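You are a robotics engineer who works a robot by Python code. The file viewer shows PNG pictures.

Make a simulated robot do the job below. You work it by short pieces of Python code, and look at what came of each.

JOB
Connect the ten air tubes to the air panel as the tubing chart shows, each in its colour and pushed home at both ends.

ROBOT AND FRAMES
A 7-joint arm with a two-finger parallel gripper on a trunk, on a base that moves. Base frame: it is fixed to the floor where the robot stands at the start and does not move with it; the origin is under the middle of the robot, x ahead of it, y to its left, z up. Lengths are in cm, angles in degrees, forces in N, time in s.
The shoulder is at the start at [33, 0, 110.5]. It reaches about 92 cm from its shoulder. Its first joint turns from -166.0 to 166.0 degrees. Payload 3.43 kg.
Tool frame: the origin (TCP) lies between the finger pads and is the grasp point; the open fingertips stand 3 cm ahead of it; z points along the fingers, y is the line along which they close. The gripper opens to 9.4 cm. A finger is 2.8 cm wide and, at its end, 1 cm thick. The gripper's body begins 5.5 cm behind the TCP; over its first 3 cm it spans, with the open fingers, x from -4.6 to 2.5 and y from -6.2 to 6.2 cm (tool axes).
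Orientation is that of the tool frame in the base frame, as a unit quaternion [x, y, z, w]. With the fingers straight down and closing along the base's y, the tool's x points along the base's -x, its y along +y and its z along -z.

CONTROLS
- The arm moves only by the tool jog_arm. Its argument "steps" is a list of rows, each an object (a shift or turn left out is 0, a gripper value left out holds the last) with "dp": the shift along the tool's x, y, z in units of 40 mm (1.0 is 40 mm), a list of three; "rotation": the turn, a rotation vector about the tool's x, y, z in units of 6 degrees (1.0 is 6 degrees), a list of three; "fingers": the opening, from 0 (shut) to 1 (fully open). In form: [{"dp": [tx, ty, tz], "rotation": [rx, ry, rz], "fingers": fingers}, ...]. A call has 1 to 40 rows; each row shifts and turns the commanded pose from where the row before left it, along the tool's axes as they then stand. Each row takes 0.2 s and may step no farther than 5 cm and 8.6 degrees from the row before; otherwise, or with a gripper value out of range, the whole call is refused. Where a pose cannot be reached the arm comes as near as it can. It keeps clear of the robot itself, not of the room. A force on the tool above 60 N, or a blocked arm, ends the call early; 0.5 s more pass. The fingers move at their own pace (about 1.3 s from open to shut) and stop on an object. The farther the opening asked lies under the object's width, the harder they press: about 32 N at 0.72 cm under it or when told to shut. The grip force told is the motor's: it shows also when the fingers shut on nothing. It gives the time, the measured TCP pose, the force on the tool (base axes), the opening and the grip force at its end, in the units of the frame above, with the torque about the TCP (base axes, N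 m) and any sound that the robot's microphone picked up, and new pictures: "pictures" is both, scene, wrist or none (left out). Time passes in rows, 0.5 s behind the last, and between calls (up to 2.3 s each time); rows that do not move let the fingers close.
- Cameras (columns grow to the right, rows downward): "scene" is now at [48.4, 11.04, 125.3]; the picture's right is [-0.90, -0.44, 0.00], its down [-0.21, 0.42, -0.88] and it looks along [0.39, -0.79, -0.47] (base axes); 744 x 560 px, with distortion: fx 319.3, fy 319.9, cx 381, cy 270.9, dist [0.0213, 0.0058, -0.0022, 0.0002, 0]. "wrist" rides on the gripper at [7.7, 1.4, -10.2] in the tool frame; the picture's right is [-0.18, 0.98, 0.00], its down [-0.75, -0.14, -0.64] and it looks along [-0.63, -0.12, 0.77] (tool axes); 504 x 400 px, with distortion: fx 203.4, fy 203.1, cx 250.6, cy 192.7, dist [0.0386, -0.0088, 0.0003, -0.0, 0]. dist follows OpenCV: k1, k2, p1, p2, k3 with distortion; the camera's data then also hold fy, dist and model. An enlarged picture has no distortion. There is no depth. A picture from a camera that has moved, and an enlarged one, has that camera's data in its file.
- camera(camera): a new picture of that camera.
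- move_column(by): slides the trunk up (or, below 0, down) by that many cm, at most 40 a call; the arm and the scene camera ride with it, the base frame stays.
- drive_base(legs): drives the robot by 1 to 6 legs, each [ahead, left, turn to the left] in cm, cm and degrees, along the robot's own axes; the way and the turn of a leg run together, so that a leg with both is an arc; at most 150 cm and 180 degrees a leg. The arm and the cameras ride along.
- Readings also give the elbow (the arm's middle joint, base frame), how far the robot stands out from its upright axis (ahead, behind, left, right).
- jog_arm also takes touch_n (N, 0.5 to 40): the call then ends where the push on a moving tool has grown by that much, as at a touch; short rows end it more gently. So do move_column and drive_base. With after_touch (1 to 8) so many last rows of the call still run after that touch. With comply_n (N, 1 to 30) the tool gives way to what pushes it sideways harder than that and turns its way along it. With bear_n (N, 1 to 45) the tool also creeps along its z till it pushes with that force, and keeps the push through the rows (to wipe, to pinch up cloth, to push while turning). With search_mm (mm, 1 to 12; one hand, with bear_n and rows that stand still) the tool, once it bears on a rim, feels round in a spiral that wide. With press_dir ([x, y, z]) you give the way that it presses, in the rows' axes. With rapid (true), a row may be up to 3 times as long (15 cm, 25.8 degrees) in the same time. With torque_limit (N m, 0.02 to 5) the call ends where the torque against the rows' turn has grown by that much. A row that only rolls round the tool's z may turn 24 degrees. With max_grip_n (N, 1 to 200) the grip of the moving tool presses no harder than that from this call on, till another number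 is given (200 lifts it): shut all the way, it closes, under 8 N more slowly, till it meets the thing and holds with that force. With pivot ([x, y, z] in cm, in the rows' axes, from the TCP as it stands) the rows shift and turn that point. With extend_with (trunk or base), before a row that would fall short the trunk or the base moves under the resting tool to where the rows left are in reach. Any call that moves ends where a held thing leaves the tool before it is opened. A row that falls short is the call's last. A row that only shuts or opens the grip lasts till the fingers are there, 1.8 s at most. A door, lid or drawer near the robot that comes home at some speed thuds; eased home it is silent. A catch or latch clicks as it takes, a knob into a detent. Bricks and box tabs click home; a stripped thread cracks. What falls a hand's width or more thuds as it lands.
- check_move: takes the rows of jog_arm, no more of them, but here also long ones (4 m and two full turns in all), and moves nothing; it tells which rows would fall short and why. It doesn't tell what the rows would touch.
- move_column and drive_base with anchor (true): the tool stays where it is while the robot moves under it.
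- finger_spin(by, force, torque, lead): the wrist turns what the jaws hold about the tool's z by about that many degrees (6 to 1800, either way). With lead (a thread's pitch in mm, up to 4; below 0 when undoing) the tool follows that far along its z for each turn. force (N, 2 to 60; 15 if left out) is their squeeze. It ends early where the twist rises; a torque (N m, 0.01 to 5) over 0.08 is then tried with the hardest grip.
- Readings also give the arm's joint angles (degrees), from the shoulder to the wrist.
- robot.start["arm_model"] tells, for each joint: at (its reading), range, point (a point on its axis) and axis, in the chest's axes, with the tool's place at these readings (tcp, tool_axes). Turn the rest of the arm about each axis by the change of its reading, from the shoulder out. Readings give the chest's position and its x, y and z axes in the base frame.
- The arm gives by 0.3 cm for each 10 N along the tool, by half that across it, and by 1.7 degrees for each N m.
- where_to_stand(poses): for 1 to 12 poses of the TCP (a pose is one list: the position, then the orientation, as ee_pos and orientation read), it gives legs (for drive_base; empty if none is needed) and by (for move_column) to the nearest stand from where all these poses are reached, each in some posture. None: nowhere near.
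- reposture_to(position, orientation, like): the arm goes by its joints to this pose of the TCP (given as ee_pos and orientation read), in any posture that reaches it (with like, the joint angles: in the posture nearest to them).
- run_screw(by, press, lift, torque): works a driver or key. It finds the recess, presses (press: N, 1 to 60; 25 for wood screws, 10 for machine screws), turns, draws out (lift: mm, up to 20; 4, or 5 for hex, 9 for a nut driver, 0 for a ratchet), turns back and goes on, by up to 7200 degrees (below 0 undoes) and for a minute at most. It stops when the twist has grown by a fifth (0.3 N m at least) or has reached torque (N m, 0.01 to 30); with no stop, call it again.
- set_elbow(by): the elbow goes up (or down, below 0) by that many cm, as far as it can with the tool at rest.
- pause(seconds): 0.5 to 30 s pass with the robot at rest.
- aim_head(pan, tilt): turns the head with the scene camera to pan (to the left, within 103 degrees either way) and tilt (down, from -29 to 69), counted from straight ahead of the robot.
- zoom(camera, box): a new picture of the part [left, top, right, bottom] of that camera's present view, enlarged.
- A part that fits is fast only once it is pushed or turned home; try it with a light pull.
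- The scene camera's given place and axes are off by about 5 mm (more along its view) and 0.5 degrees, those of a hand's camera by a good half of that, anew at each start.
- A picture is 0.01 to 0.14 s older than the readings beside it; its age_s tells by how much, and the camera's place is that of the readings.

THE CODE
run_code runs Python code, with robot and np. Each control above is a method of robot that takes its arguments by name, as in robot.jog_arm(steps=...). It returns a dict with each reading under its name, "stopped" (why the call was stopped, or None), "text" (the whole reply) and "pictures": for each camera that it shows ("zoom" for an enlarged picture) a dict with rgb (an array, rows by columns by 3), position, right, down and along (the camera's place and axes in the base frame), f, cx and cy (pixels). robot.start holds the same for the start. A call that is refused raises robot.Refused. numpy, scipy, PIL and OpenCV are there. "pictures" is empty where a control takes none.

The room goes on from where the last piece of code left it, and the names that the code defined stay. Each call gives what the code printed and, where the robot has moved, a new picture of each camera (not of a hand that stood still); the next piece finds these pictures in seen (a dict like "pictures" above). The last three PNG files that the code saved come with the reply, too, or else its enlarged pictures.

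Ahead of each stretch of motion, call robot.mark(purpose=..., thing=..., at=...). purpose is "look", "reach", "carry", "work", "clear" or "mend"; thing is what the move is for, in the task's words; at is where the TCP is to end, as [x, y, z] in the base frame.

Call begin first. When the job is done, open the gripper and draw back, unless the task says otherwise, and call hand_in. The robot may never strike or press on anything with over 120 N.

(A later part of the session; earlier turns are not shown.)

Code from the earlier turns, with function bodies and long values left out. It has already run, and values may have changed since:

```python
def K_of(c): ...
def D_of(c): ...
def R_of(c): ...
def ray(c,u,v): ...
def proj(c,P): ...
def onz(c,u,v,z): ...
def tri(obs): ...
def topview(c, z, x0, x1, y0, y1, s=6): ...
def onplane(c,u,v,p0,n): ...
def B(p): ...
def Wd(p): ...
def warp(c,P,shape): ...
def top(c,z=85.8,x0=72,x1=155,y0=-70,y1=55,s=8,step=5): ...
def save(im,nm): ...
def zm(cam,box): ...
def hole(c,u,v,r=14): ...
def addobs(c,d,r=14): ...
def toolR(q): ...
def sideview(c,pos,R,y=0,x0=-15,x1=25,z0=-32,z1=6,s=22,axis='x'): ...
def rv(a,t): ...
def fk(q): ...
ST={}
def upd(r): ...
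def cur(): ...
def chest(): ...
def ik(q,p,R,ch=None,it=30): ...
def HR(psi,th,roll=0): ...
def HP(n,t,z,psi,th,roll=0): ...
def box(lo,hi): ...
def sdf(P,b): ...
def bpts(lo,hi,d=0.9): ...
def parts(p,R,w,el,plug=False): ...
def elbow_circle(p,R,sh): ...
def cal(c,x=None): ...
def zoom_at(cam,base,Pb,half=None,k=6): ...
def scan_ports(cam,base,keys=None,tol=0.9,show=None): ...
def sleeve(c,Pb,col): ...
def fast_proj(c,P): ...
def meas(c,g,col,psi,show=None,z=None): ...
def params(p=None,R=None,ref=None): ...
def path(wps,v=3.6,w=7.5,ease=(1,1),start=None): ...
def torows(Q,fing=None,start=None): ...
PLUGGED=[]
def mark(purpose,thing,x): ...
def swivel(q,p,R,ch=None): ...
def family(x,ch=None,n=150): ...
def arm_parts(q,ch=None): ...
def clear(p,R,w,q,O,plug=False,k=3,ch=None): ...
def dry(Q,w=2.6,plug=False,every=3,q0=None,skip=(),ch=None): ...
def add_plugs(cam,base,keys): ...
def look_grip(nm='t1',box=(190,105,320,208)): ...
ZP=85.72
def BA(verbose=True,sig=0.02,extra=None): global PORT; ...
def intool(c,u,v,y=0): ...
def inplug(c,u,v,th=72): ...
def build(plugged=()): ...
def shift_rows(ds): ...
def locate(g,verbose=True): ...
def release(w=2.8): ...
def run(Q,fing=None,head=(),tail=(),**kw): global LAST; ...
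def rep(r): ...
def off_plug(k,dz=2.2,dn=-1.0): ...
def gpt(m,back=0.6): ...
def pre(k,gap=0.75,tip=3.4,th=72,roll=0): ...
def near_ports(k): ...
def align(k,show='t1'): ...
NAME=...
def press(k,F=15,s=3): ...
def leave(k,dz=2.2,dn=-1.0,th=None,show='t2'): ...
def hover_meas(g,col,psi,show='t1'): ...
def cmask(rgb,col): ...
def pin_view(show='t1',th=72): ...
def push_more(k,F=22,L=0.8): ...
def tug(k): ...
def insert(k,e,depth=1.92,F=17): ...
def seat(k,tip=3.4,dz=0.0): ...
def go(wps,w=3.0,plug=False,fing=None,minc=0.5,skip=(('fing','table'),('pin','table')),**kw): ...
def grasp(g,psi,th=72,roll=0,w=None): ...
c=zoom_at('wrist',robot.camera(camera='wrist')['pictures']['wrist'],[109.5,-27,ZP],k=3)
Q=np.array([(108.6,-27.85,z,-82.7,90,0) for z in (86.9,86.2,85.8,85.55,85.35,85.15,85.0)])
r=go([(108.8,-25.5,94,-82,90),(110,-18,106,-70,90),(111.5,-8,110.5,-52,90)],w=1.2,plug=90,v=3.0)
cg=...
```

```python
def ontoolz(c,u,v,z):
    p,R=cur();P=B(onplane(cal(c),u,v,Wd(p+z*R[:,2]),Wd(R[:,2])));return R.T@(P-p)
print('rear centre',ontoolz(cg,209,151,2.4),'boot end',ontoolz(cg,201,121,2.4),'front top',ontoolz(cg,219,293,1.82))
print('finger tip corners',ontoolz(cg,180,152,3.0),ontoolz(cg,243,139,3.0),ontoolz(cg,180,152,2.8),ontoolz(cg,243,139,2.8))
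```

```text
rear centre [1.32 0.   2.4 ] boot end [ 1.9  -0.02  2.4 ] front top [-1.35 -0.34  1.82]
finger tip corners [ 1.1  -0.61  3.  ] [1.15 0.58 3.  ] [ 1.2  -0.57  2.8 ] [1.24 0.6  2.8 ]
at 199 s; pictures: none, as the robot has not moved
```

```python
x=np.array(pre('CR',tip=3.0,th=90));x[2]-=0.39
r=go([(113.3,-2.2,107.5,-20,90),x],w=1.2,plug=90,v=2.5,rot=6.5)
if r: ok=seat('CR',3.0,dz=-0.39);cg=look_grip('t2')
```

```text
rows 10 tight [(0.5, 'pin', 'fCR', 9), (1.9, 'pin', 'cyl', 9), (2.3, 'fing', 'fCR', 9), (3.1, 'pin', 'fCF', 4)] q [  -5.   89. -103.   77.  -88.   77.  -98.] every row is in reach
stop: None | at [114.45  -0.34 105.69  -0.02  89.76  -0.08] | F [-0.28 -0.49 -0.6 ] M [-0.05 -0.01 -0.01] | grip 0.99 32.0 | q [  -4.   89. -103.   78.  -88.   77.  -98.] el [113. -32. 136.]
true-read [ 0.   -0.11 -0.05  0.02 -0.01  0.  ] res 0.2 ['CF', 'EJ', 'V5']
CR to go [3.83 0.21 0.35]
   by reading [ 3.83  0.1  -0.08]
stop: stopped in row 11: the force on the tool changed by as much as was ask | at [116.66  -0.14 105.76  -0.24  90.45  -0.06] | F [-4.32 -0.89  1.1 ] M [-0.07  0.05 -0.04] | grip 0.99 32.3 | q [  -5.   88. -103.   73.  -87.   77. -103.] el [113. -32. 136.]
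   ['heard: snap']
   G-port [-1.63  0.12 -0.24]
   light pull: holds 0.01 [-0.35 -1.34  1.  ]
at 206 s; pictures: scene, wrist, t1.png, t2.png
```

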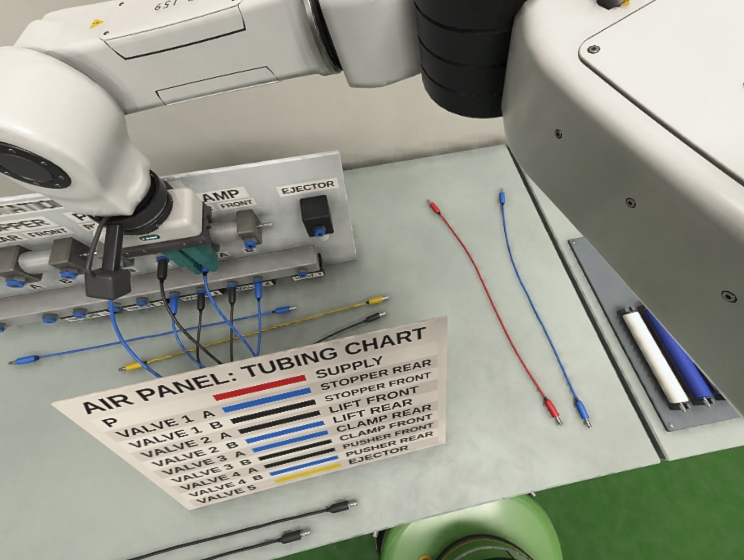

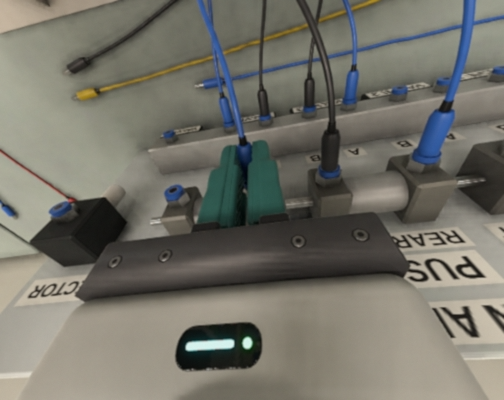

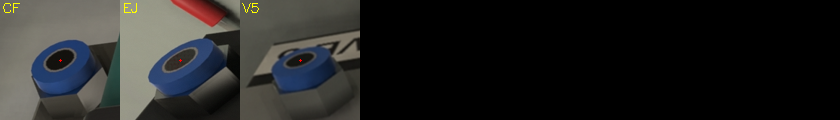

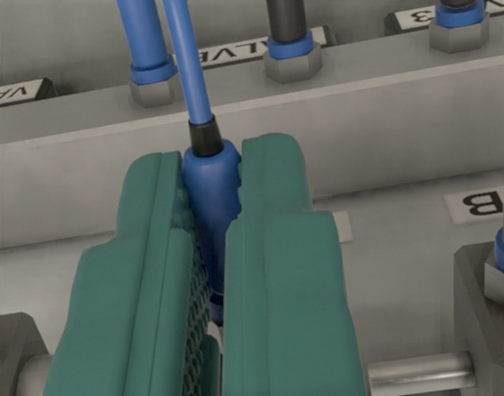

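```python
leave('CR',dn=-1.0,th=90)
Sc=robot.camera(camera='scene')['pictures']['scene']
c=zoom_at('scene',Sc,[111,-23,ZP],k=6);save(top(cal(c),ZP,105,116,-30,-16,s=50,step=1),'t1')
m=meas(c,np.array([110.,-23]),'black',-78);print(m)
for th in (90,95,99):
    print(th);go([(113,-10,109,-20,90),(111,-21,105,-60,th),(110,-22.5,97,-78,th),(110,-22.5,85.4,-78,th)],w=2.2,test=True)
```

```text
stop: None | at [115.88  -0.21 107.77   0.21  89.79   0.14] | F [-0.56  0.16  0.7 ] M [-0.02 -0.01  0.03] | grip 2.79 0.0 | q [  -4.   91. -102.   76.  -87.   78. -101.] el [113. -33. 137.]
[109.73 -22.5  -77.43   3.37   1.15]
90
rows 16 tight [(0.3, 'wrist', 'cyl', 14), (1.0, 'fore', 'cyl', 14), (1.3, 'fing', 'plugCR', 0), (1.8, 'fing', 'fCR', 0)] q [  25.   74. -123.   96. -112.   61.  -20.] every row is in reach
NOT RUN
95
rows 16 tight [(1.3, 'fing', 'plugCR', 0), (1.8, 'fing', 'fCR', 0), (2.5, 'wrist', 'cyl', 14), (2.7, 'fing', 'cyl', 0)] q [  29.   73. -122.   97. -111.   58.  -24.] every row is in reach
NOT RUN
99
rows 16 tight [(1.3, 'fing', 'plugCR', 0), (1.8, 'fing', 'fCR', 0), (2.7, 'fing', 'cyl', 0), (2.7, 'fing', 'fCF', 0)] q [  32.   72. -122.   97. -110.   55.  -28.] every row is in reach
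NOT RUN
at 207 s; pictures: scene, wrist, t2.png, t1.png
```

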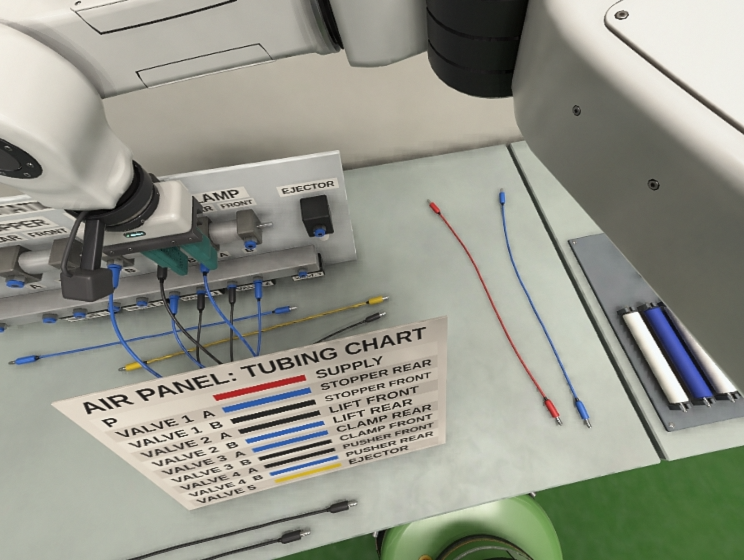

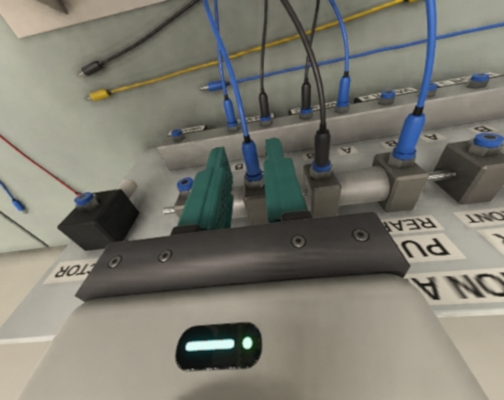

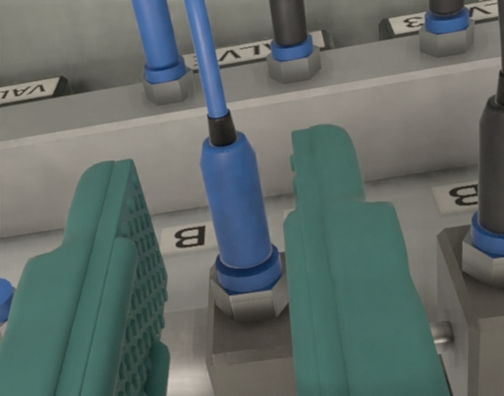

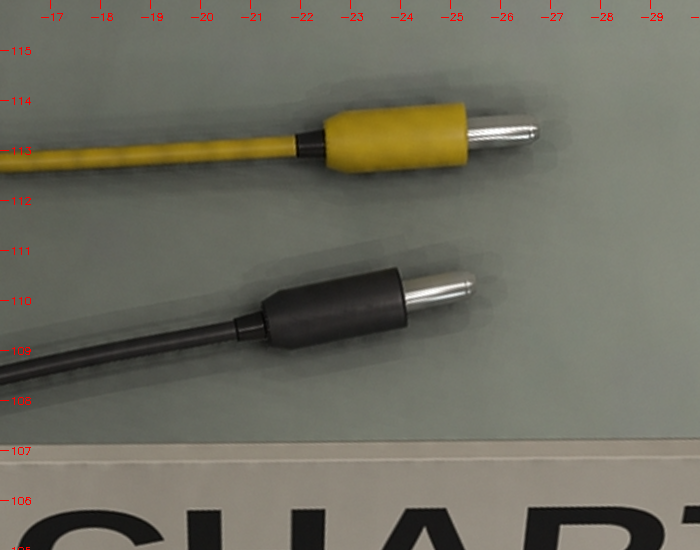

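```python
CUR='black tube'
mark('reach','free end of the black tube from valve 3 B',(109.5,-22.3,ZP,-77.5,94))
r=go([(113,-10,109,-20,90),(110.5,-21,105,-60,94),(109.5,-22.3,97,-77.5,94),(109.5,-22.3,88,-77.5,94)],w=2.4,fing={2:2.4})
if r:
    m=hover_meas((109.7,-22.5),'black',-77.5)
```

```text
rows 16 tight [(1.3, 'fing', 'plugCR', 0), (1.7, 'fing', 'fCR', 0), (2.1, 'wrist', 'cyl', 15), (2.6, 'fore', 'cyl', 15)] q [  28.   76. -121.  101. -110.   60.  -22.] every row is in reach
stop: None | at [109.31 -22.41  88.17 -77.49  94.13  -0.19] | F [ 0.33 -0.43  0.3 ] M [-0.03  0.01  0.01] | grip 2.42 0.1 | q [  29.   76. -121.  101. -110.   60.  -22.] el [109. -53. 127.]
plug [109.94 -22.22 -76.08   1.47   0.76]
at 211 s; pictures: scene, wrist, t1.png
```

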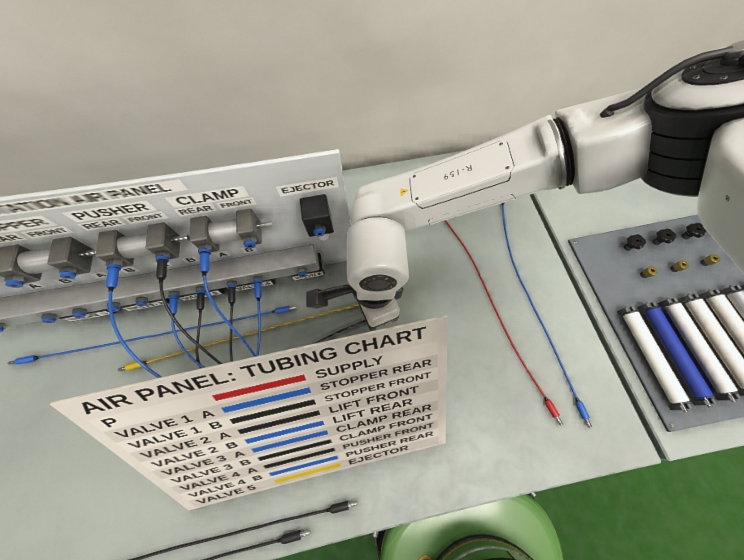

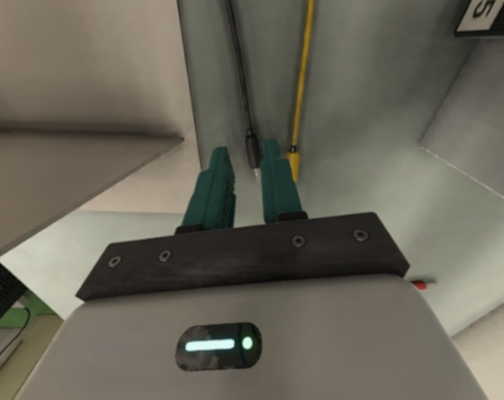

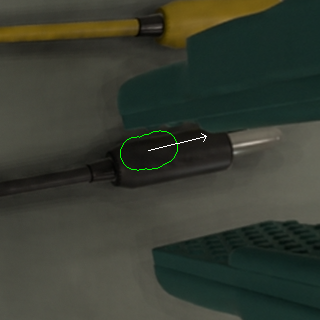

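```python
r=grasp((109.6,-22.25),-77.5,th=94);zg=params()[2]
if 0.9<ST['grip_width']<1.2:
    mark('carry','black tube to clamp front',pre('CF',th=94))
    r=go([(109.8,-22,94,-77,94),(110.5,-18.5,104,-68,94),(111.7,-12,108.5,-52,94)],w=1.2,plug=94,v=3.0)
    if r: pin_view('t1',th=94);cg=look_grip('t2')
```

```text
stop: None | at [109.64 -22.09  85.32 -77.34  93.81   0.15] | F [-1.46 -0.72  1.3 ] M [-0.04  0.03 -0.02] | grip 0.97 31.5 | q [  28.   73. -122.   97. -112.   58.  -22.] el [108. -52. 125.]
   ['mean force: [-0.91, 0.1, 1.41]', 'a touch in row 7; it went on from row 8']
rows 11 tight [(1.6, 'wrist', 'cyl', 0), (2.1, 'fore', 'cyl', 0), (2.4, 'wrist', 'panel', 2), (2.9, 'fing', 'foot', 0)] q [  16.   92. -102.  101.  -87.   75.  -44.] every row is in reach
stop: None | at [111.95 -11.97 108.56 -52.29  94.14  -0.01] | F [ 0.6   0.06 -0.2 ] M [-0.01  0.02  0.  ] | grip 0.97 32.2 | q [  16.   93. -102.  101.  -87.   74.  -44.] el [113. -46. 139.]
at 217 s; pictures: scene, wrist, t1.png, t2.png
```

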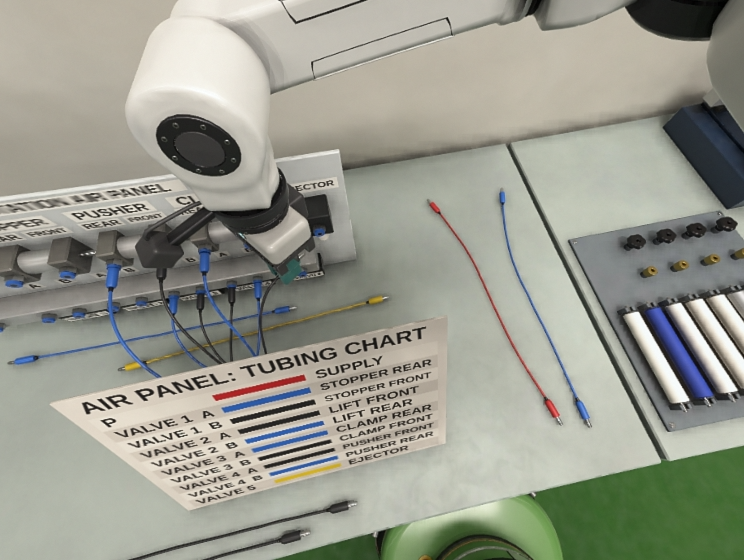

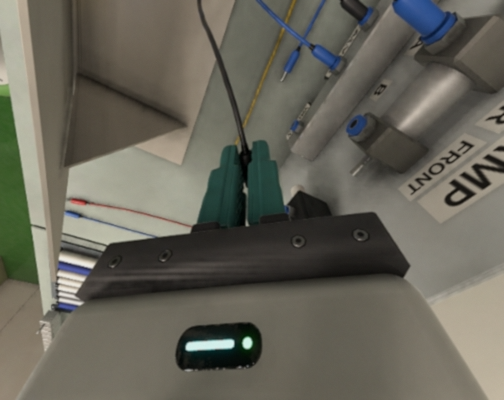

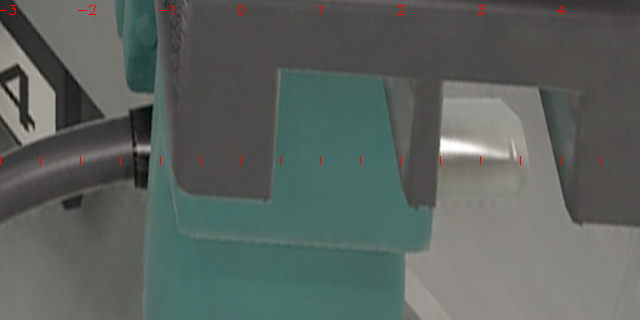

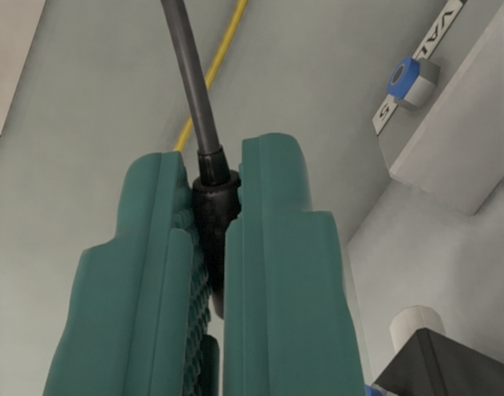

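```python
x=np.array(pre('CF',tip=3.5,th=94));x[2]-=0.26
r=go([(113.2,-8.0,106.6,-20,94),x],w=1.2,plug=94,v=2.5,rot=6.5)
if r: ok=seat('CF',3.5,dz=-0.26);cg=look_grip('t2')
```

```text
rows 10 tight [(1.1, 'pin', 'fCF', 8), (2.4, 'pin', 'cyl', 9), (2.8, 'fing', 'fCF', 8), (3.9, 'fing', 'cyl', 9)] q [   5.   89. -103.   86.  -86.   77. -100.] every row is in reach
stop: None | at [113.89  -6.67 105.93   0.09  93.91  -0.18] | F [1.06 0.29 0.  ] M [-0.01  0.01  0.03] | grip 0.97 31.9 | q [   5.   89. -103.   86.  -86.   77. -100.] el [113. -39. 136.]
true-read [ 0.01 -0.    0.01 -0.01 -0.    0.01] res 0.0 ['EJ']
CF to go [4.36 0.02 0.06]
   by reading [ 4.38  0.02 -0.19]
stop: stopped in row 11: the force on the tool changed by as much as was ask | at [116.19  -6.57 105.77   0.2   94.49  -0.14] | F [-3.    0.72  3.6 ] M [-0.01  0.02 -0.02] | grip 0.97 31.4 | q [   5.   89. -103.   82.  -85.   78. -104.] el [113. -38. 136.]
   ['heard: snap']
   G-port [-2.07  0.09 -0.23]
   light pull: holds 0.0 [-0.33 -0.3   1.8 ]
at 223 s; pictures: scene, wrist, t1.png, t2.png
```

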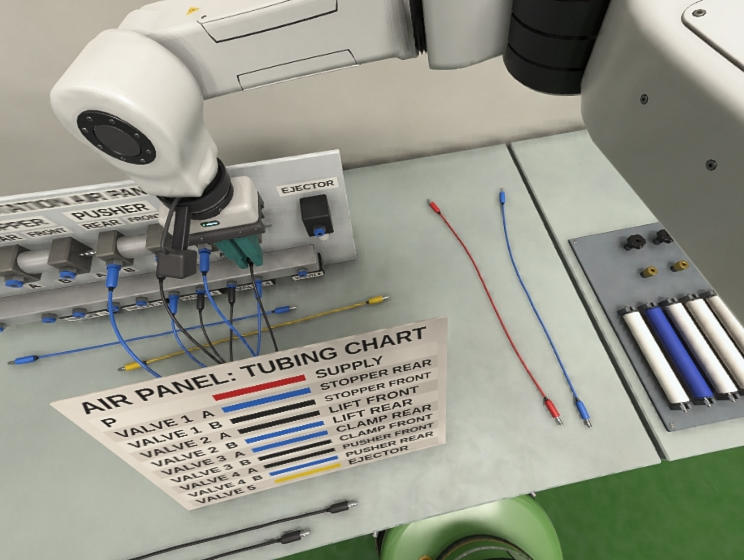

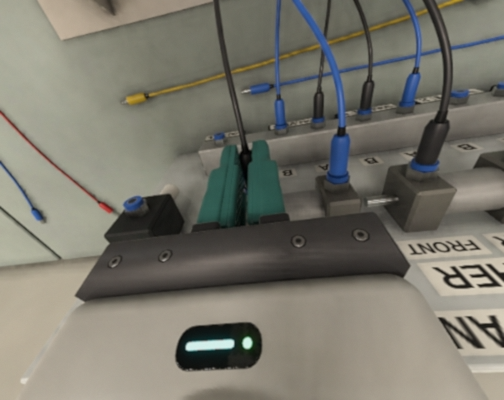

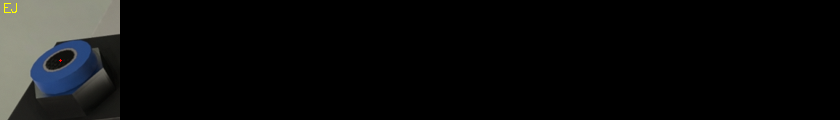

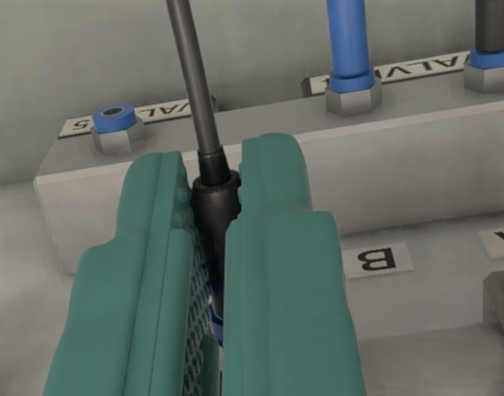

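```python
leave('CF',dn=-1.0,th=94)
CUR='yellow tube'
mark('reach','yellow tube for valve 5',(113.2,-23.7,ZP,-87,102))
r=go([(113.5,-16,109,-22,96),(113,-24,104,-62,102),(113.1,-23.7,95,-87,102),(113.1,-23.7,85.4,-87,102)],w=2.8,test=True)
r=go([(113.5,-16,109,-22,96),(113,-24,104,-62,102),(113.1,-23.7,95,-87,102),(113.1,-23.7,88,-87,102)],w=2.8,minc=1.0)
if r: m=hover_meas((113.25,-24),'yellow',-87)
```

```text
stop: None | at [115.08  -6.59 108.03   0.07  93.74   0.3 ] | F [0.14 0.25 0.6 ] M [-0.01  0.01  0.  ] | grip 2.78 0.1 | q [   6.   91. -102.   85.  -84.   79. -102.] el [113. -39. 137.]
rows 17 tight [(1.4, 'fing', 'plugCF', 0), (1.9, 'cam', 'fEJ', 13), (2.3, 'fing', 'fCF', 0), (2.9, 'fing', 'fEJ', 4)] q [  36.   71. -120.   94. -108.   52.  -28.] every row is in reach
NOT RUN
rows 16 tight [(1.4, 'fing', 'plugCF', 0), (1.9, 'cam', 'fEJ', 13), (2.3, 'fing', 'fCF', 0), (2.9, 'fing', 'fEJ', 4)] q [  37.   73. -119.   97. -106.   54.  -26.] every row is in reach
stop: None | at [112.97 -23.73  87.95 -86.94 102.11  -0.59] | F [-0.73 -0.72  0.4 ] M [ 0.02 -0.03 -0.01] | grip 2.78 0.1 | q [  37.   74. -119.   97. -105.   54.  -27.] el [106. -57. 125.]
plug [113.3  -23.97 -86.09   2.9    1.14]
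at 228 s; pictures: scene, wrist, t2.png, t1.png
```

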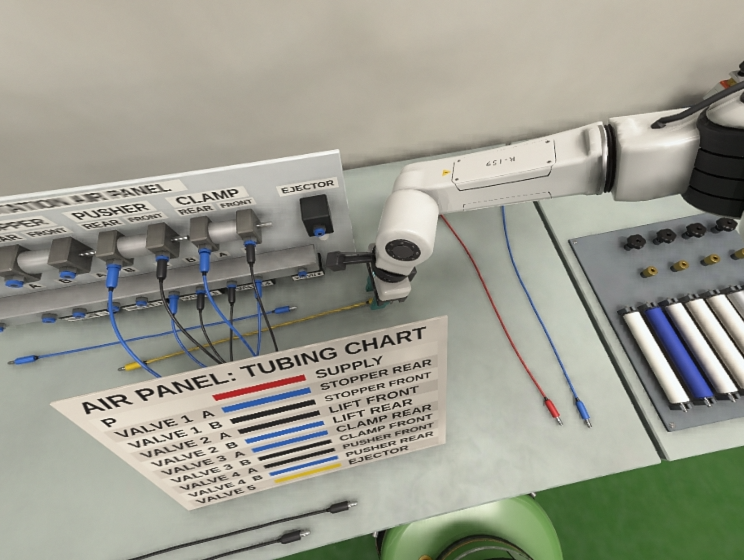

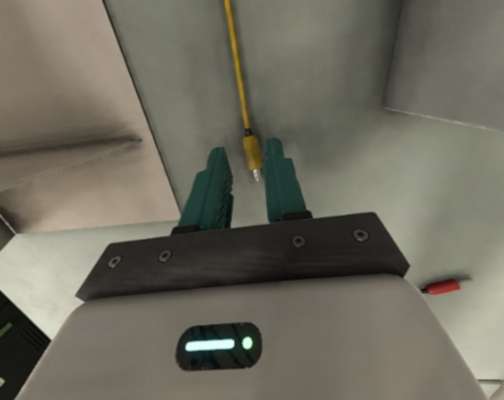

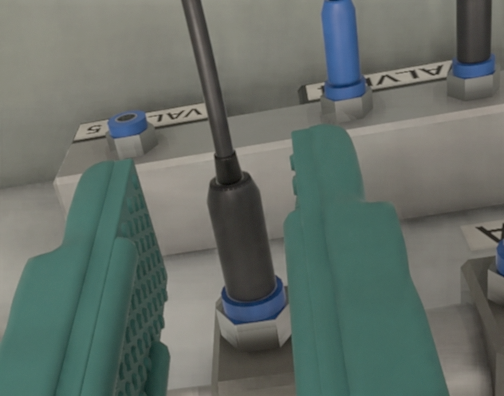

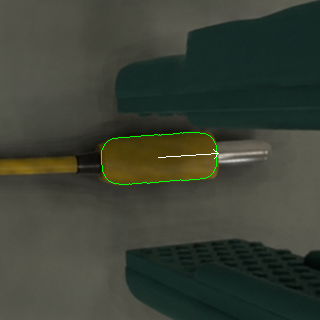

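```python
r=grasp((113.28,-23.6),-86.3,th=102)
if 0.9<ST['grip_width']<1.2:
    z=params()[2]
    mark('carry','yellow tube out of the gap',(113,-36,z,-86,102))
    r=go([(113.2,-26,z+.5,-86,102),(113,-33.5,z+.5,-86,102),(113,-36,z+.12,-86,102)],w=1.2,plug=102,v=3.0)
    if r:
        mark('reach','yellow tube, tilted grip',(113,-36,ZP,-86,72))
        release(2.8)
        r=go([(113,-36,87.6,-86,72)],w=2.8)
        m=hover_meas((113,-36.4),'yellow',-86)
```

```text
stop: None | at [113.38 -23.64  85.37 -86.53 101.87   0.3 ] | F [-0.25 -0.59  0.9 ] M [-0.04  0.04 -0.02] | grip 1.0 32.3 | q [  36.   71. -120.   94. -107.   52.  -28.] el [106. -56. 124.]
   ['mean force: [-0.37, 0.04, 1.32]', 'a touch in row 7; it went on from row 8']
rows 6 tight [(2.4, 'cam', 'fEJ', 0), (3.2, 'cam', 'cyl', 0), (5.7, 'body', 'panel', 0), (6.1, 'cam', 'manifold', 0)] q [  52.   76. -126.   96. -101.   48.  -45.] every row is in reach
stop: None | at [112.91 -35.98  85.7  -85.91 102.06  -0.06] | F [-0.29 -0.08 -0.4 ] M [ 0.   -0.01  0.02] | grip 1.0 32.0 | q [  52.   76. -127.   96. -101.   48.  -45.] el [100. -65. 127.]
rows 6 tight [(4.7, 'wrist', 'panel', 5), (5.2, 'cam', 'cyl', 4), (5.2, 'fore', 'panel', 5), (6.3, 'wrist', 'cyl', 5)] q [  30.   82. -128.   98. -112.   71.  -15.] every row is in reach
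stop: None | at [113.09 -35.87  87.6  -85.99  72.1    0.08] | F [-0.11 -0.34  0.2 ] M [0.03 0.01 0.  ] | grip 2.8 0.2 | q [  30.   81. -127.   98. -112.   72.  -16.] el [109. -55. 130.]
plug [113.02 -36.6  -87.21   3.15   1.09]
at 235 s; pictures: scene, wrist, t1.png
```

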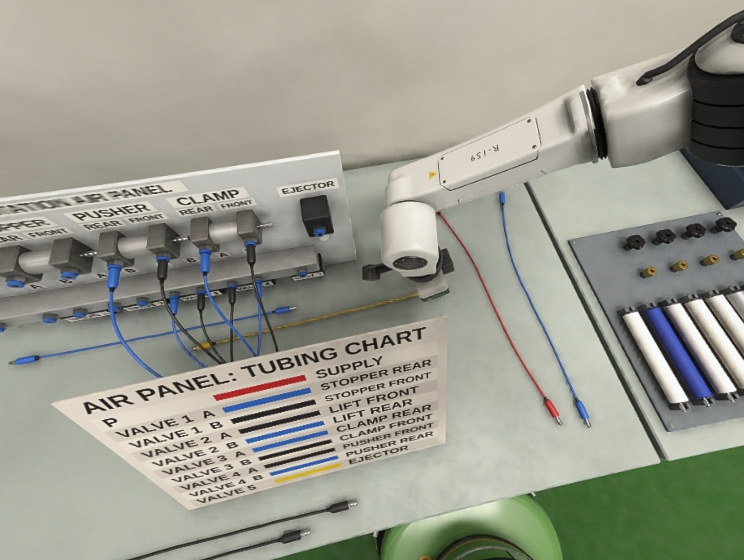

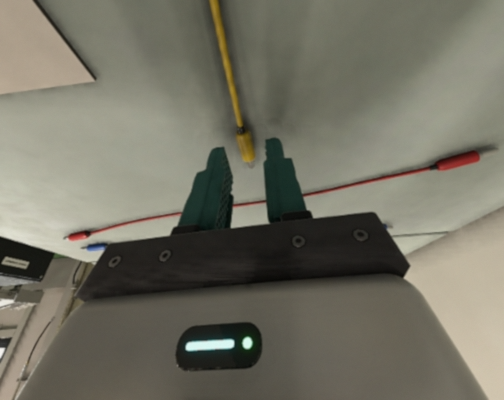

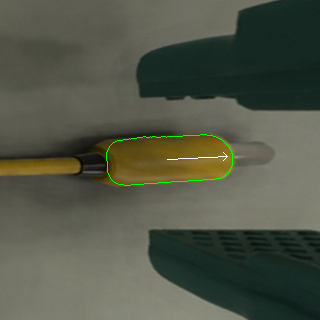

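```python
r=grasp(gpt(m,0.85),m[2]);cg=look_grip('t2')
if 0.9<ST['grip_width']<1.2:
    mark('carry','yellow tube to valve 5',pre('V5',roll=12))
    r=go([(115,-48,91,-86,72),(120,-58,106,-83,72),(123,-58,124,-78,72),(121,-48,130.3,-70,72),(115.5,-35,122,-63,72),(112.6,-26,101.5,-58,72)],w=1.2,plug=72,v=3.1)
    if r: cg=look_grip('t3')
```

```text
stop: None | at [112.87 -35.87  85.66 -87.09  72.23  -0.09] | F [-0.04 -0.22  0.7 ] M [-0.   -0.02  0.02] | grip 0.99 31.7 | q [  30.   79. -128.   95. -113.   71.  -15.] el [109. -54. 129.]
   ['mean force: [-0.06, 0.01, 1.55]', 'a touch in row 6; it went on from row 7']
rows 35 tight [(3.5, 'cam', 'chart', 34), (4.1, 'body', 'chart', 34), (4.5, 'body', 'cyl', 34), (4.7, 'body', 'fEJ', 34)] q [  18.  100. -121.  111. -101.   74.  -27.] every row is in reach
stop: None | at [112.63 -25.95 101.45 -58.09  71.49   0.05] | F [-0.46  0.91 -0.9 ] M [-0.03  0.   -0.01] | grip 0.99 32.4 | q [  22.   92. -114.  111. -106.   83.  -29.] el [112. -49. 138.]
at 246 s; pictures: scene, wrist, t2.png, t3.png
```

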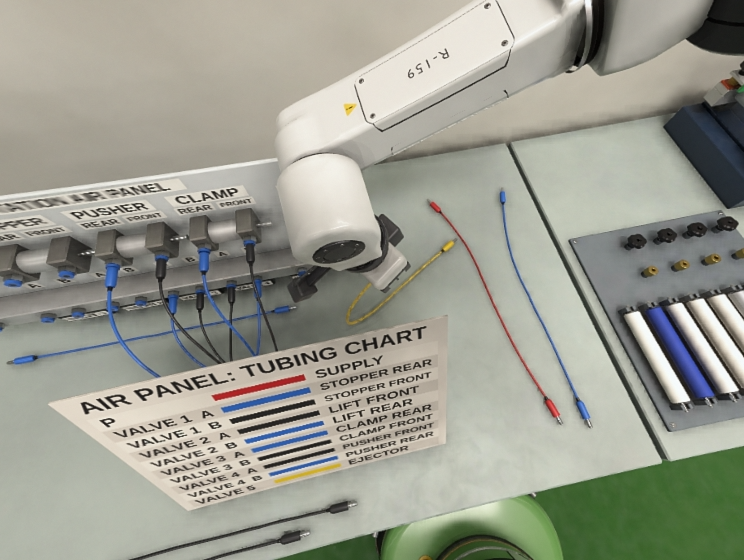

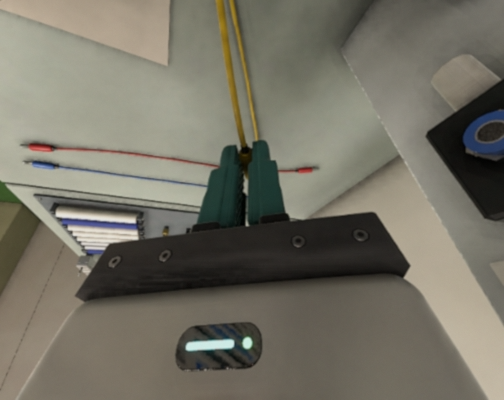

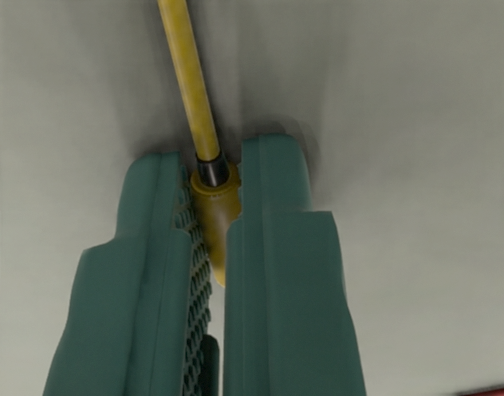

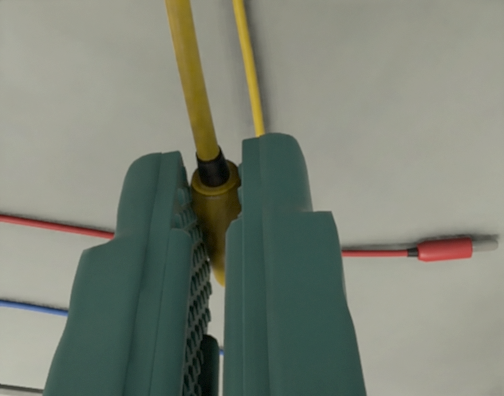

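```python
r=go([(113.3,-22,95,-42,72,3),(114.3,-15.5,93.2,-10,72,10),pre('V5',tip=3.35,roll=12)],w=1.2,plug=72,v=2.5,rot=6.5)
if r:
    cg=look_grip('t3')
    ok=seat('V5',3.35);cg=look_grip('t2')
```

```text
rows 12 tight [(0.9, 'pin', 'fV5', 10), (1.3, 'cam', 'chart', 10), (1.7, 'wrist', 'chart', 8), (2.1, 'pin', 'manifold', 9)] q [  10.   88. -122.  104. -126.   53.  -67.] every row is in reach
stop: None | at [114.01 -11.3   92.83   0.05  72.24  11.91] | F [ 0.45 -0.5  -0.6 ] M [-0.03  0.   -0.01] | grip 0.99 32.4 | q [  10.   88. -122.  104. -126.   53.  -66.] el [113. -42. 134.]
V5 to go [ 4.23 -0.04  0.16]
   by reading [ 4.23 -0.04  0.16]
stop: stopped in row 11: the force on the tool changed by as much as was ask | at [116.35 -11.31  92.91  -0.09  72.87  12.2 ] | F [-2.62  0.1   0.6 ] M [-0.03  0.1  -0.02] | grip 0.99 31.4 | q [  10.   88. -122.  100. -122.   50.  -72.] el [113. -42. 135.]
   ['heard: snap']
   G-port [-1.88  0.04 -0.08]
   light pull: holds -0.01 [-0.6 -1.2  1. ]
at 252 s; pictures: scene, wrist, t3.png, t2.png
```

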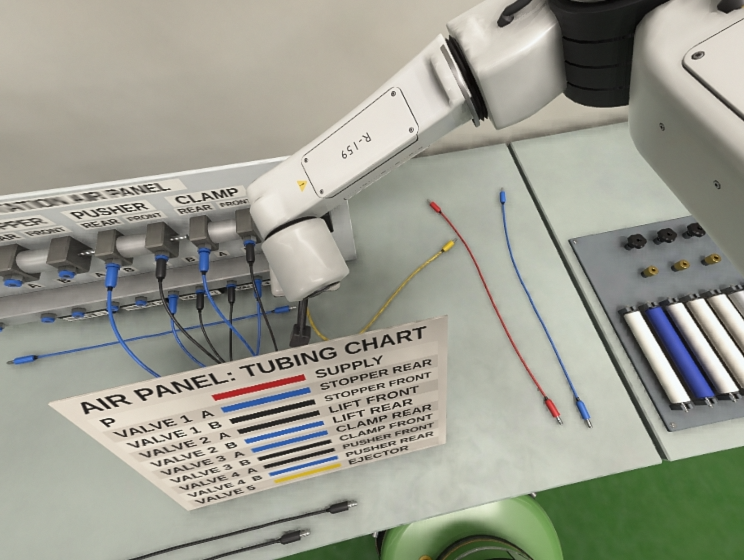

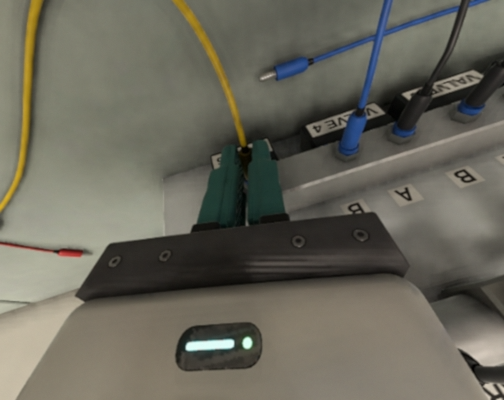

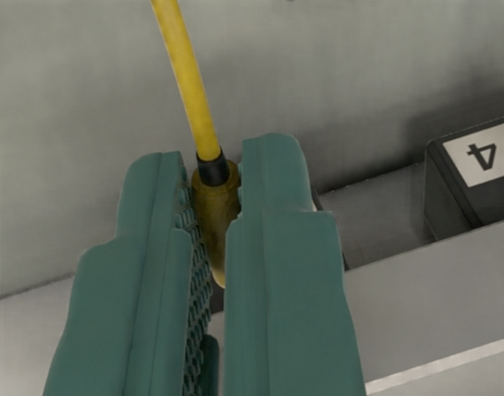

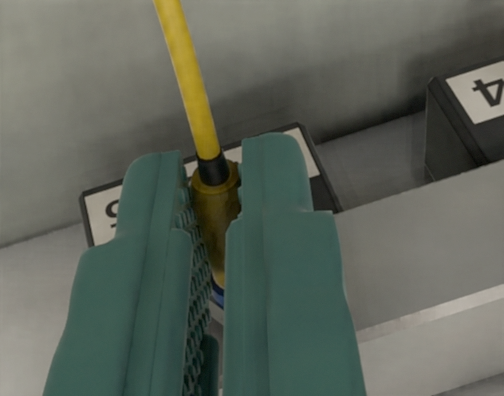

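```python
def leave(k,dz=2.2,dn=-1.0,th=None,show='t2'):
    g=params();a=g.copy();b=g.copy();ro=np.radians(g[5]);d=np.array([dn,-dz*np.sin(ro),dz*np.cos(ro)])
    a[:3]+=d*[.5,.6,.6];b[:3]+=d
    if th is not None: b[3:5]=[0,th];a[3:]=(g[3:]+b[3:])/2
    mark('clear',CUR+' in '+NAME[k],b)
    release();r=run(np.array([a,b]));look_grip(show);return r
def scene_meas(g,col,psi,show='t3'):
    Sc=robot.camera(camera='scene')['pictures']['scene']
    c=zoom_at('scene',Sc,[g[0],g[1],ZP],k=6);m=meas(c,np.array(g[:2],float),col,psi,show);print('scene plug',m);return m
g=B(onz(cal(seen['scene']),448,245,ZP));m=scene_meas(g,'yellow',-60)
leave('V5',th=72)
G=gpt(m,0.5)
mark('reach','free end of the yellow tube',(*G,ZP,m[2],72))
r=go([(115.4,-26,95.3,-3,72,5),(119,-35,94,-30,72,0),(*G,89.3,m[2],72)])
if r: m=hover_meas(m[:2],'yellow',m[2])
```

```text
scene plug [122.1  -41.84 -59.06   3.     1.15]
stop: None | at [115.37 -11.79  95.08   0.08  72.01  12.07] | F [ 0.29 -1.06 -0.1 ] M [0.03 0.01 0.  ] | grip 2.79 0.1 | q [  11.   91. -121.  105. -122.   52.  -69.] el [113. -43. 136.]
rows 14 tight [(1.1, 'box', 'fEJ', 1), (1.3, 'cam', 'chart', 0), (1.3, 'fing', 'plugV5', 0), (2.4, 'box', 'cyl', 0)] q [  33.   89. -130.   92. -111.   60.  -51.] every row is in reach
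stop: None | at [121.74 -41.53  89.34 -59.18  72.09   0.06] | F [ 0.64 -0.44 -0.4 ] M [-0.01 -0.03  0.01] | grip 2.79 0.0 | q [  34.   88. -129.   92. -112.   61.  -51.] el [108. -57. 134.]
plug [122.21 -41.97 -61.1    3.16   1.12]
at 258 s; pictures: scene, wrist, t3.png, t2.png, t1.png
```

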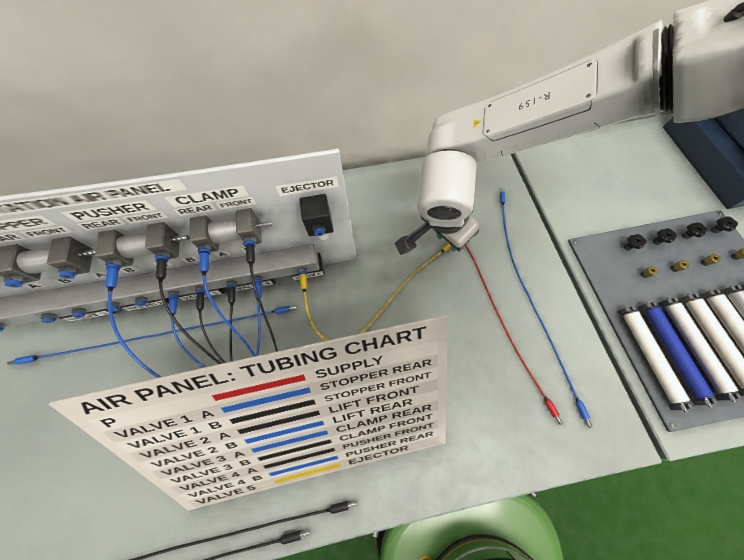

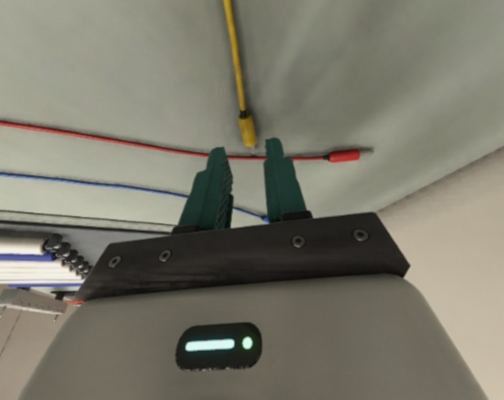

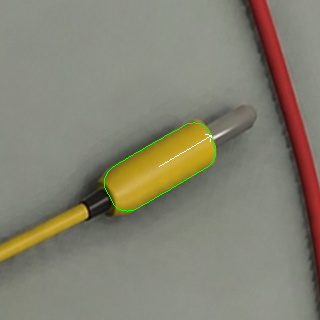

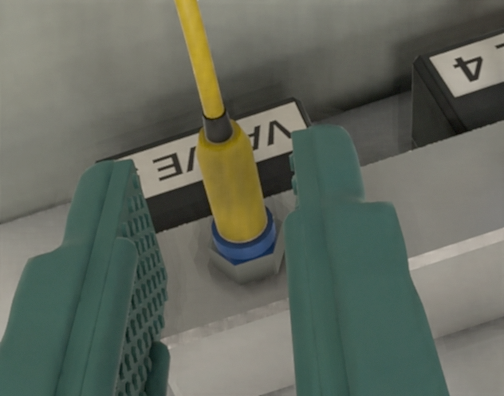

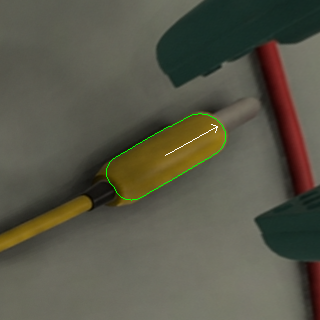

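```python
r=grasp(gpt(m,0.85),m[2]);cg=look_grip('t3')
if 0.9<ST['grip_width']<1.2:
    mark('carry','yellow tube to ejector',pre('EJ'))
    r=go([(120,-39,95,-58,72),(115,-28,106.5,-38,72),(113.8,-19.5,107,-10,72),pre('EJ')],w=1.2,plug=72,v=3.0)
    if r:
        cg=look_grip('t3');ok=seat('EJ',3.35);cg=look_grip('t2')
```

```text
stop: None | at [121.77 -41.16  85.71 -61.03  72.23  -0.05] | F [-0.69  0.23  1.3 ] M [0.01 0.02 0.04] | grip 1.0 32.3 | q [  33.   83. -130.   87. -114.   60.  -50.] el [108. -56. 131.]
   ['mean force: [-0.41, 0.22, 1.29]', 'a touch in row 7; it went on from row 8']
rows 16 tight [(1.0, 'pin', 'fEJ', 15), (2.3, 'pin', 'cyl', 15), (2.8, 'fing', 'fEJ', 13), (3.1, 'cam', 'chart', 15)] q [  15.  103. -114.  114. -106.   66.  -76.] every row is in reach
stop: None | at [114.1  -16.62 105.77  -0.14  72.08  -0.33] | F [ 0.35 -0.52  0.  ] M [-0.01 -0.01  0.02] | grip 1.0 32.2 | q [  14.  104. -114.  113. -106.   66.  -76.] el [112. -45. 145.]
EJ to go [ 4.12 -0.22  0.23]
   by reading [ 4.12 -0.22  0.23]
stop: stopped in row 10: the force on the tool changed by as much as was ask | at [116.25 -16.77 105.96  -0.14  72.77  -0.42] | F [-4.36 -0.38  1.7 ] M [-0.    0.05  0.02] | grip 1.0 32.1 | q [  15.  104. -114.  110. -104.   65.  -81.] el [112. -45. 145.]
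   ['heard: snap']
   G-port [-1.97  0.09 -0.04]
   light pull: holds -0.01 [-0.95  0.05 -2.  ]
at 269 s; pictures: scene, wrist, t3.png, t2.png
```

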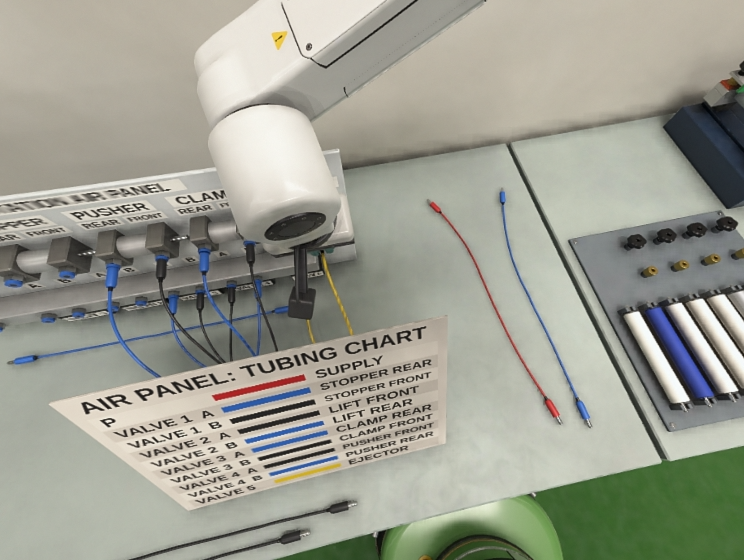

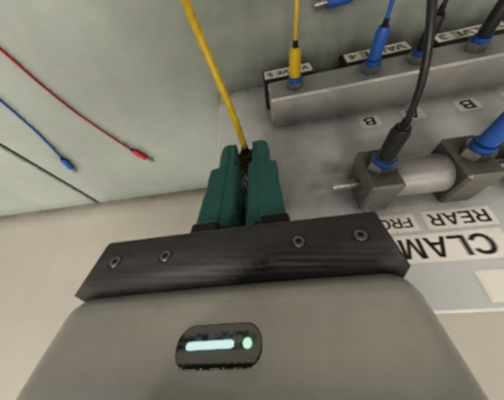

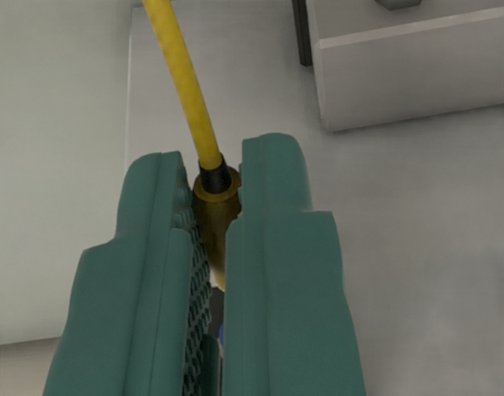

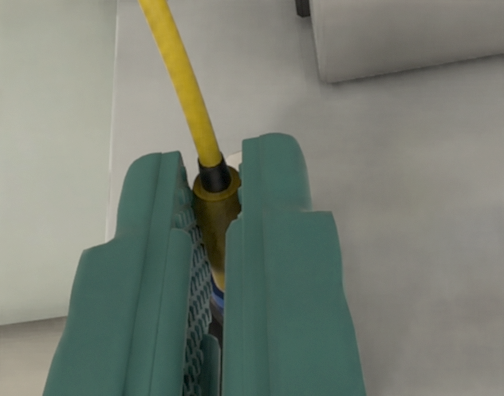

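```python
def solveB(x,sh,sw=65):
    ch=(np.array(sh,float),chest()[1]);p,R=HP(*x);best=None
    wr=p-20.5*R[:,2]-ch[0];az=np.degrees(np.arctan2(wr[1],wr[0]))
    for q3 in(-100,-115,-130,-142):
        for q7 in(-120,0,120):
            q,e,el=ik([-az+30,85,q3,80,-105,60,q7],p,R,ch,it=40)
            if e<.1 and q[5]>0:
                s=swivel(q,p,R,ch)
                if best is None or abs(s-sw)<best[0]:best=(abs(s-sw),q,s)
    if best is None:return None
    q=best[1];cl=[c for c in clear(p,R,2.4,q,build(PLUGGED),k=30,ch=ch) if c[1] not in('fing','pin')][:1]
    return q.round(0),round(best[2]),cl
tests=dict(B2=(114.2,16.8,93,0,72,-10),A1=(116.4,31.4,93,0,72),P=(116.4,39.1,93,0,72,-25),SUP=(116.4,44,106,0,72),bk1=(81.3,-11.5,85.7,-90,72),
 b1a=(112.5,40.5,85.4,-90,90),b1b=(113,40.5,85.6,-65,72),b1c=(112.5,40.2,85.7,90,72),b1d=(113,40.2,85.7,65,72),tail1=(82,34.5,85.4,-90,90),tail1n=(82,34.5,85.7,90,72),lay=(94,22,131,0,72))
for sh in [(55,15,138),(55,28,138),(58,42,138)]:
    print(sh)
    for k,x in tests.items(): print('  ',k,solveB(x,sh))
```

```text
(55, 15, 138)
   B2 (array([  28.,   86., -121.,   73., -108.,   55., -125.]), 64, [(2.1, 'body', 'plugPR')])
   A1 (array([  14.,   84., -121.,   61.,  -96.,   49., -124.]), 65, [(1.1, 'box', 'fLF')])
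   P (array([ -14.,   77., -113.,   28., -108.,   73., -130.]), 65, [(1.4, 'box', 'fSUP')])
   SUP (array([   0.,   95., -118.,   57.,  -85.,   60., -122.]), 64, [(5.4, 'box', 'panel')])
   bk1 (array([  83.,   81., -131.,  106., -130.,   65.,  -47.]), 63, [(3.2, 'body', 'chart')])
   b1a (array([  -9.,   70., -119.,   20.,  -69.,   61.,  -61.]), 79, [(-0.8, 'wrist', 'fLR')])
   b1b None
   b1c (array([   6.,   67., -110.,   35.,  -68.,   52.,  112.]), 87, [(-0.7, 'wrist', 'fSR')])
   b1d (array([   9.,   70., -114.,   44.,  -77.,   43.,  148.]), 81, [(0.4, 'wrist', 'fLF')])
   tail1 (array([  10.,   82., -133.,  104., -112.,   51.,   15.]), 63, [(8.6, 'body', 'table')])
   tail1n (array([  19.,   84., -137.,  110., -125.,   32., -160.]), 57, [(7.7, 'body', 'table')])
   lay (array([  55.,  119.,  -79.,  120.,  -77.,   77., -111.]), 70, [])
(55, 28, 138)
   B2 (array([  43.,   85., -120.,   72., -107.,   51., -139.]), 65, [(2.1, 'body', 'plugPR')])
   A1 (array([  29.,   86., -123.,   67.,  -96.,   45., -134.]), 64, [(1.1, 'box', 'fLF')])
   P (array([   7.,   81., -117.,   54., -113.,   72., -124.]), 65, [(1.4, 'box', 'fSUP')])
   SUP (array([  19.,   96., -114.,   72.,  -91.,   58., -124.]), 66, [(5.4, 'box', 'panel')])
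   bk1 (array([  94.,   78., -124.,   89., -124.,   60.,  -76.]), 68, [(3.2, 'body', 'chart')])
   b1a (array([  12.,   75., -126.,   43.,  -73.,   55.,  -59.]), 68, [(-1.0, 'wrist', 'fLR')])
   b1b (array([   5.,   75., -122.,   43.,  -96.,   63.,  -66.]), 65, [(0.1, 'wrist', 'cyl')])
   b1c (array([  23.,   70., -118.,   47.,  -65.,   50.,  105.]), 80, [(-0.0, 'wrist', 'fSR')])
   b1d (array([  26.,   71., -116.,   54.,  -78.,   43.,  139.]), 80, [(1.2, 'body', 'fP')])
   tail1 (array([  36.,   81., -135.,  113., -121.,   54.,    2.]), 63, [(8.6, 'body', 'table')])
   tail1n (array([  54.,   77., -135.,  112., -117.,   39.,  160.]), 68, [(7.7, 'body', 'table')])
   lay (array([  78.,  117.,  -78.,  121.,  -75.,   73., -133.]), 73, [])
(58, 42, 138)
   B2 (array([  57.,   86., -123.,   69., -100.,   43., -158.]), 63, [(2.1, 'body', 'plugPR')])
   A1 (array([  46.,   87., -125.,   73.,  -93.,   40., -147.]), 63, [(1.1, 'box', 'fLF')])
   P (array([  28.,   84., -120.,   74., -120.,   69., -123.]), 64, [(1.4, 'box', 'fSUP')])
   SUP (array([  38.,   99., -115.,   85.,  -93.,   54., -130.]), 65, [(5.4, 'box', 'panel')])
   bk1 (array([  96.,   78., -123.,   65., -108.,   48., -105.]), 65, [(3.2, 'body', 'chart')])
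   b1a (array([  31.,   78., -127.,   58.,  -80.,   53.,  -63.]), 66, [(-0.6, 'wrist', 'fLR')])
   b1b (array([  26.,   78., -123.,   63., -106.,   61.,  -65.]), 65, [(-0.1, 'wrist', 'cyl')])
   b1c (array([  41.,   71., -120.,   55.,  -67.,   52.,   96.]), 79, [(1.0, 'body', 'fP')])
   b1d (array([  43.,   74., -123.,   63.,  -72.,   41.,  127.]), 74, [(1.2, 'body', 'fP')])
   tail1 (array([  70.,   79., -136.,  117., -126.,   58.,  -27.]), 66, [(8.6, 'body', 'table')])
   tail1n (array([  80.,   80., -139.,  110., -103.,   39.,  122.]), 64, [(7.7, 'body', 'table')])
   lay (array([  98.,  113.,  -80.,  116.,  -71.,   71., -159.]), 77, [])
at 269 s; pictures: none, as the robot has not moved
```

```python
leave('EJ',th=72)
CUR='blue tube'
Sc=robot.camera(camera='scene')['pictures']['scene']
g=B(onz(cal(Sc),503,197,ZP));m=scene_meas(g,'blue',-18)
G=gpt(m,0.5)
mark('reach','blue tube for valve 2 B',(*G,ZP,m[2],72))
r=go([(115.5,-30,108,-3,72),(126,-50,98,-12,72),(*G,89.3,m[2],72)])
if r: m=hover_meas(m[:2],'blue',m[2])
r=upd(robot.aim_head(pan=100,tilt=55))
```

```text
stop: None | at [115.17 -16.83 108.05  -0.14  71.96  -0.31] | F [ 0.17  0.15 -0.4 ] M [ 0.02  0.01 -0.02] | grip 2.77 0.0 | q [  16.  106. -112.  113. -103.   66.  -79.] el [112. -45. 147.]
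scene plug [131.87 -57.86 -18.91   3.15   1.17]
rows 16 tight [(1.0, 'fing', 'plugEJ', 0), (2.2, 'fing', 'fEJ', 0), (2.9, 'fing', 'cyl', 1), (5.2, 'cam', 'chart', 5)] q [  50.   87. -130.   71.  -96.   38. -130.] every row is in reach
stop: None | at [131.44 -57.64  89.4  -18.87  72.31   0.05] | F [ 0.62 -0.35  0.3 ] M [-0.01 -0.   -0.04] | grip 2.77 0.0 | q [  51.   85. -127.   71.  -98.   40. -132.] el [101. -66. 132.]
plug [131.94 -57.88 -18.45   3.13   1.08]
at 277 s; pictures: scene, wrist, t2.png, t3.png, t1.png
```

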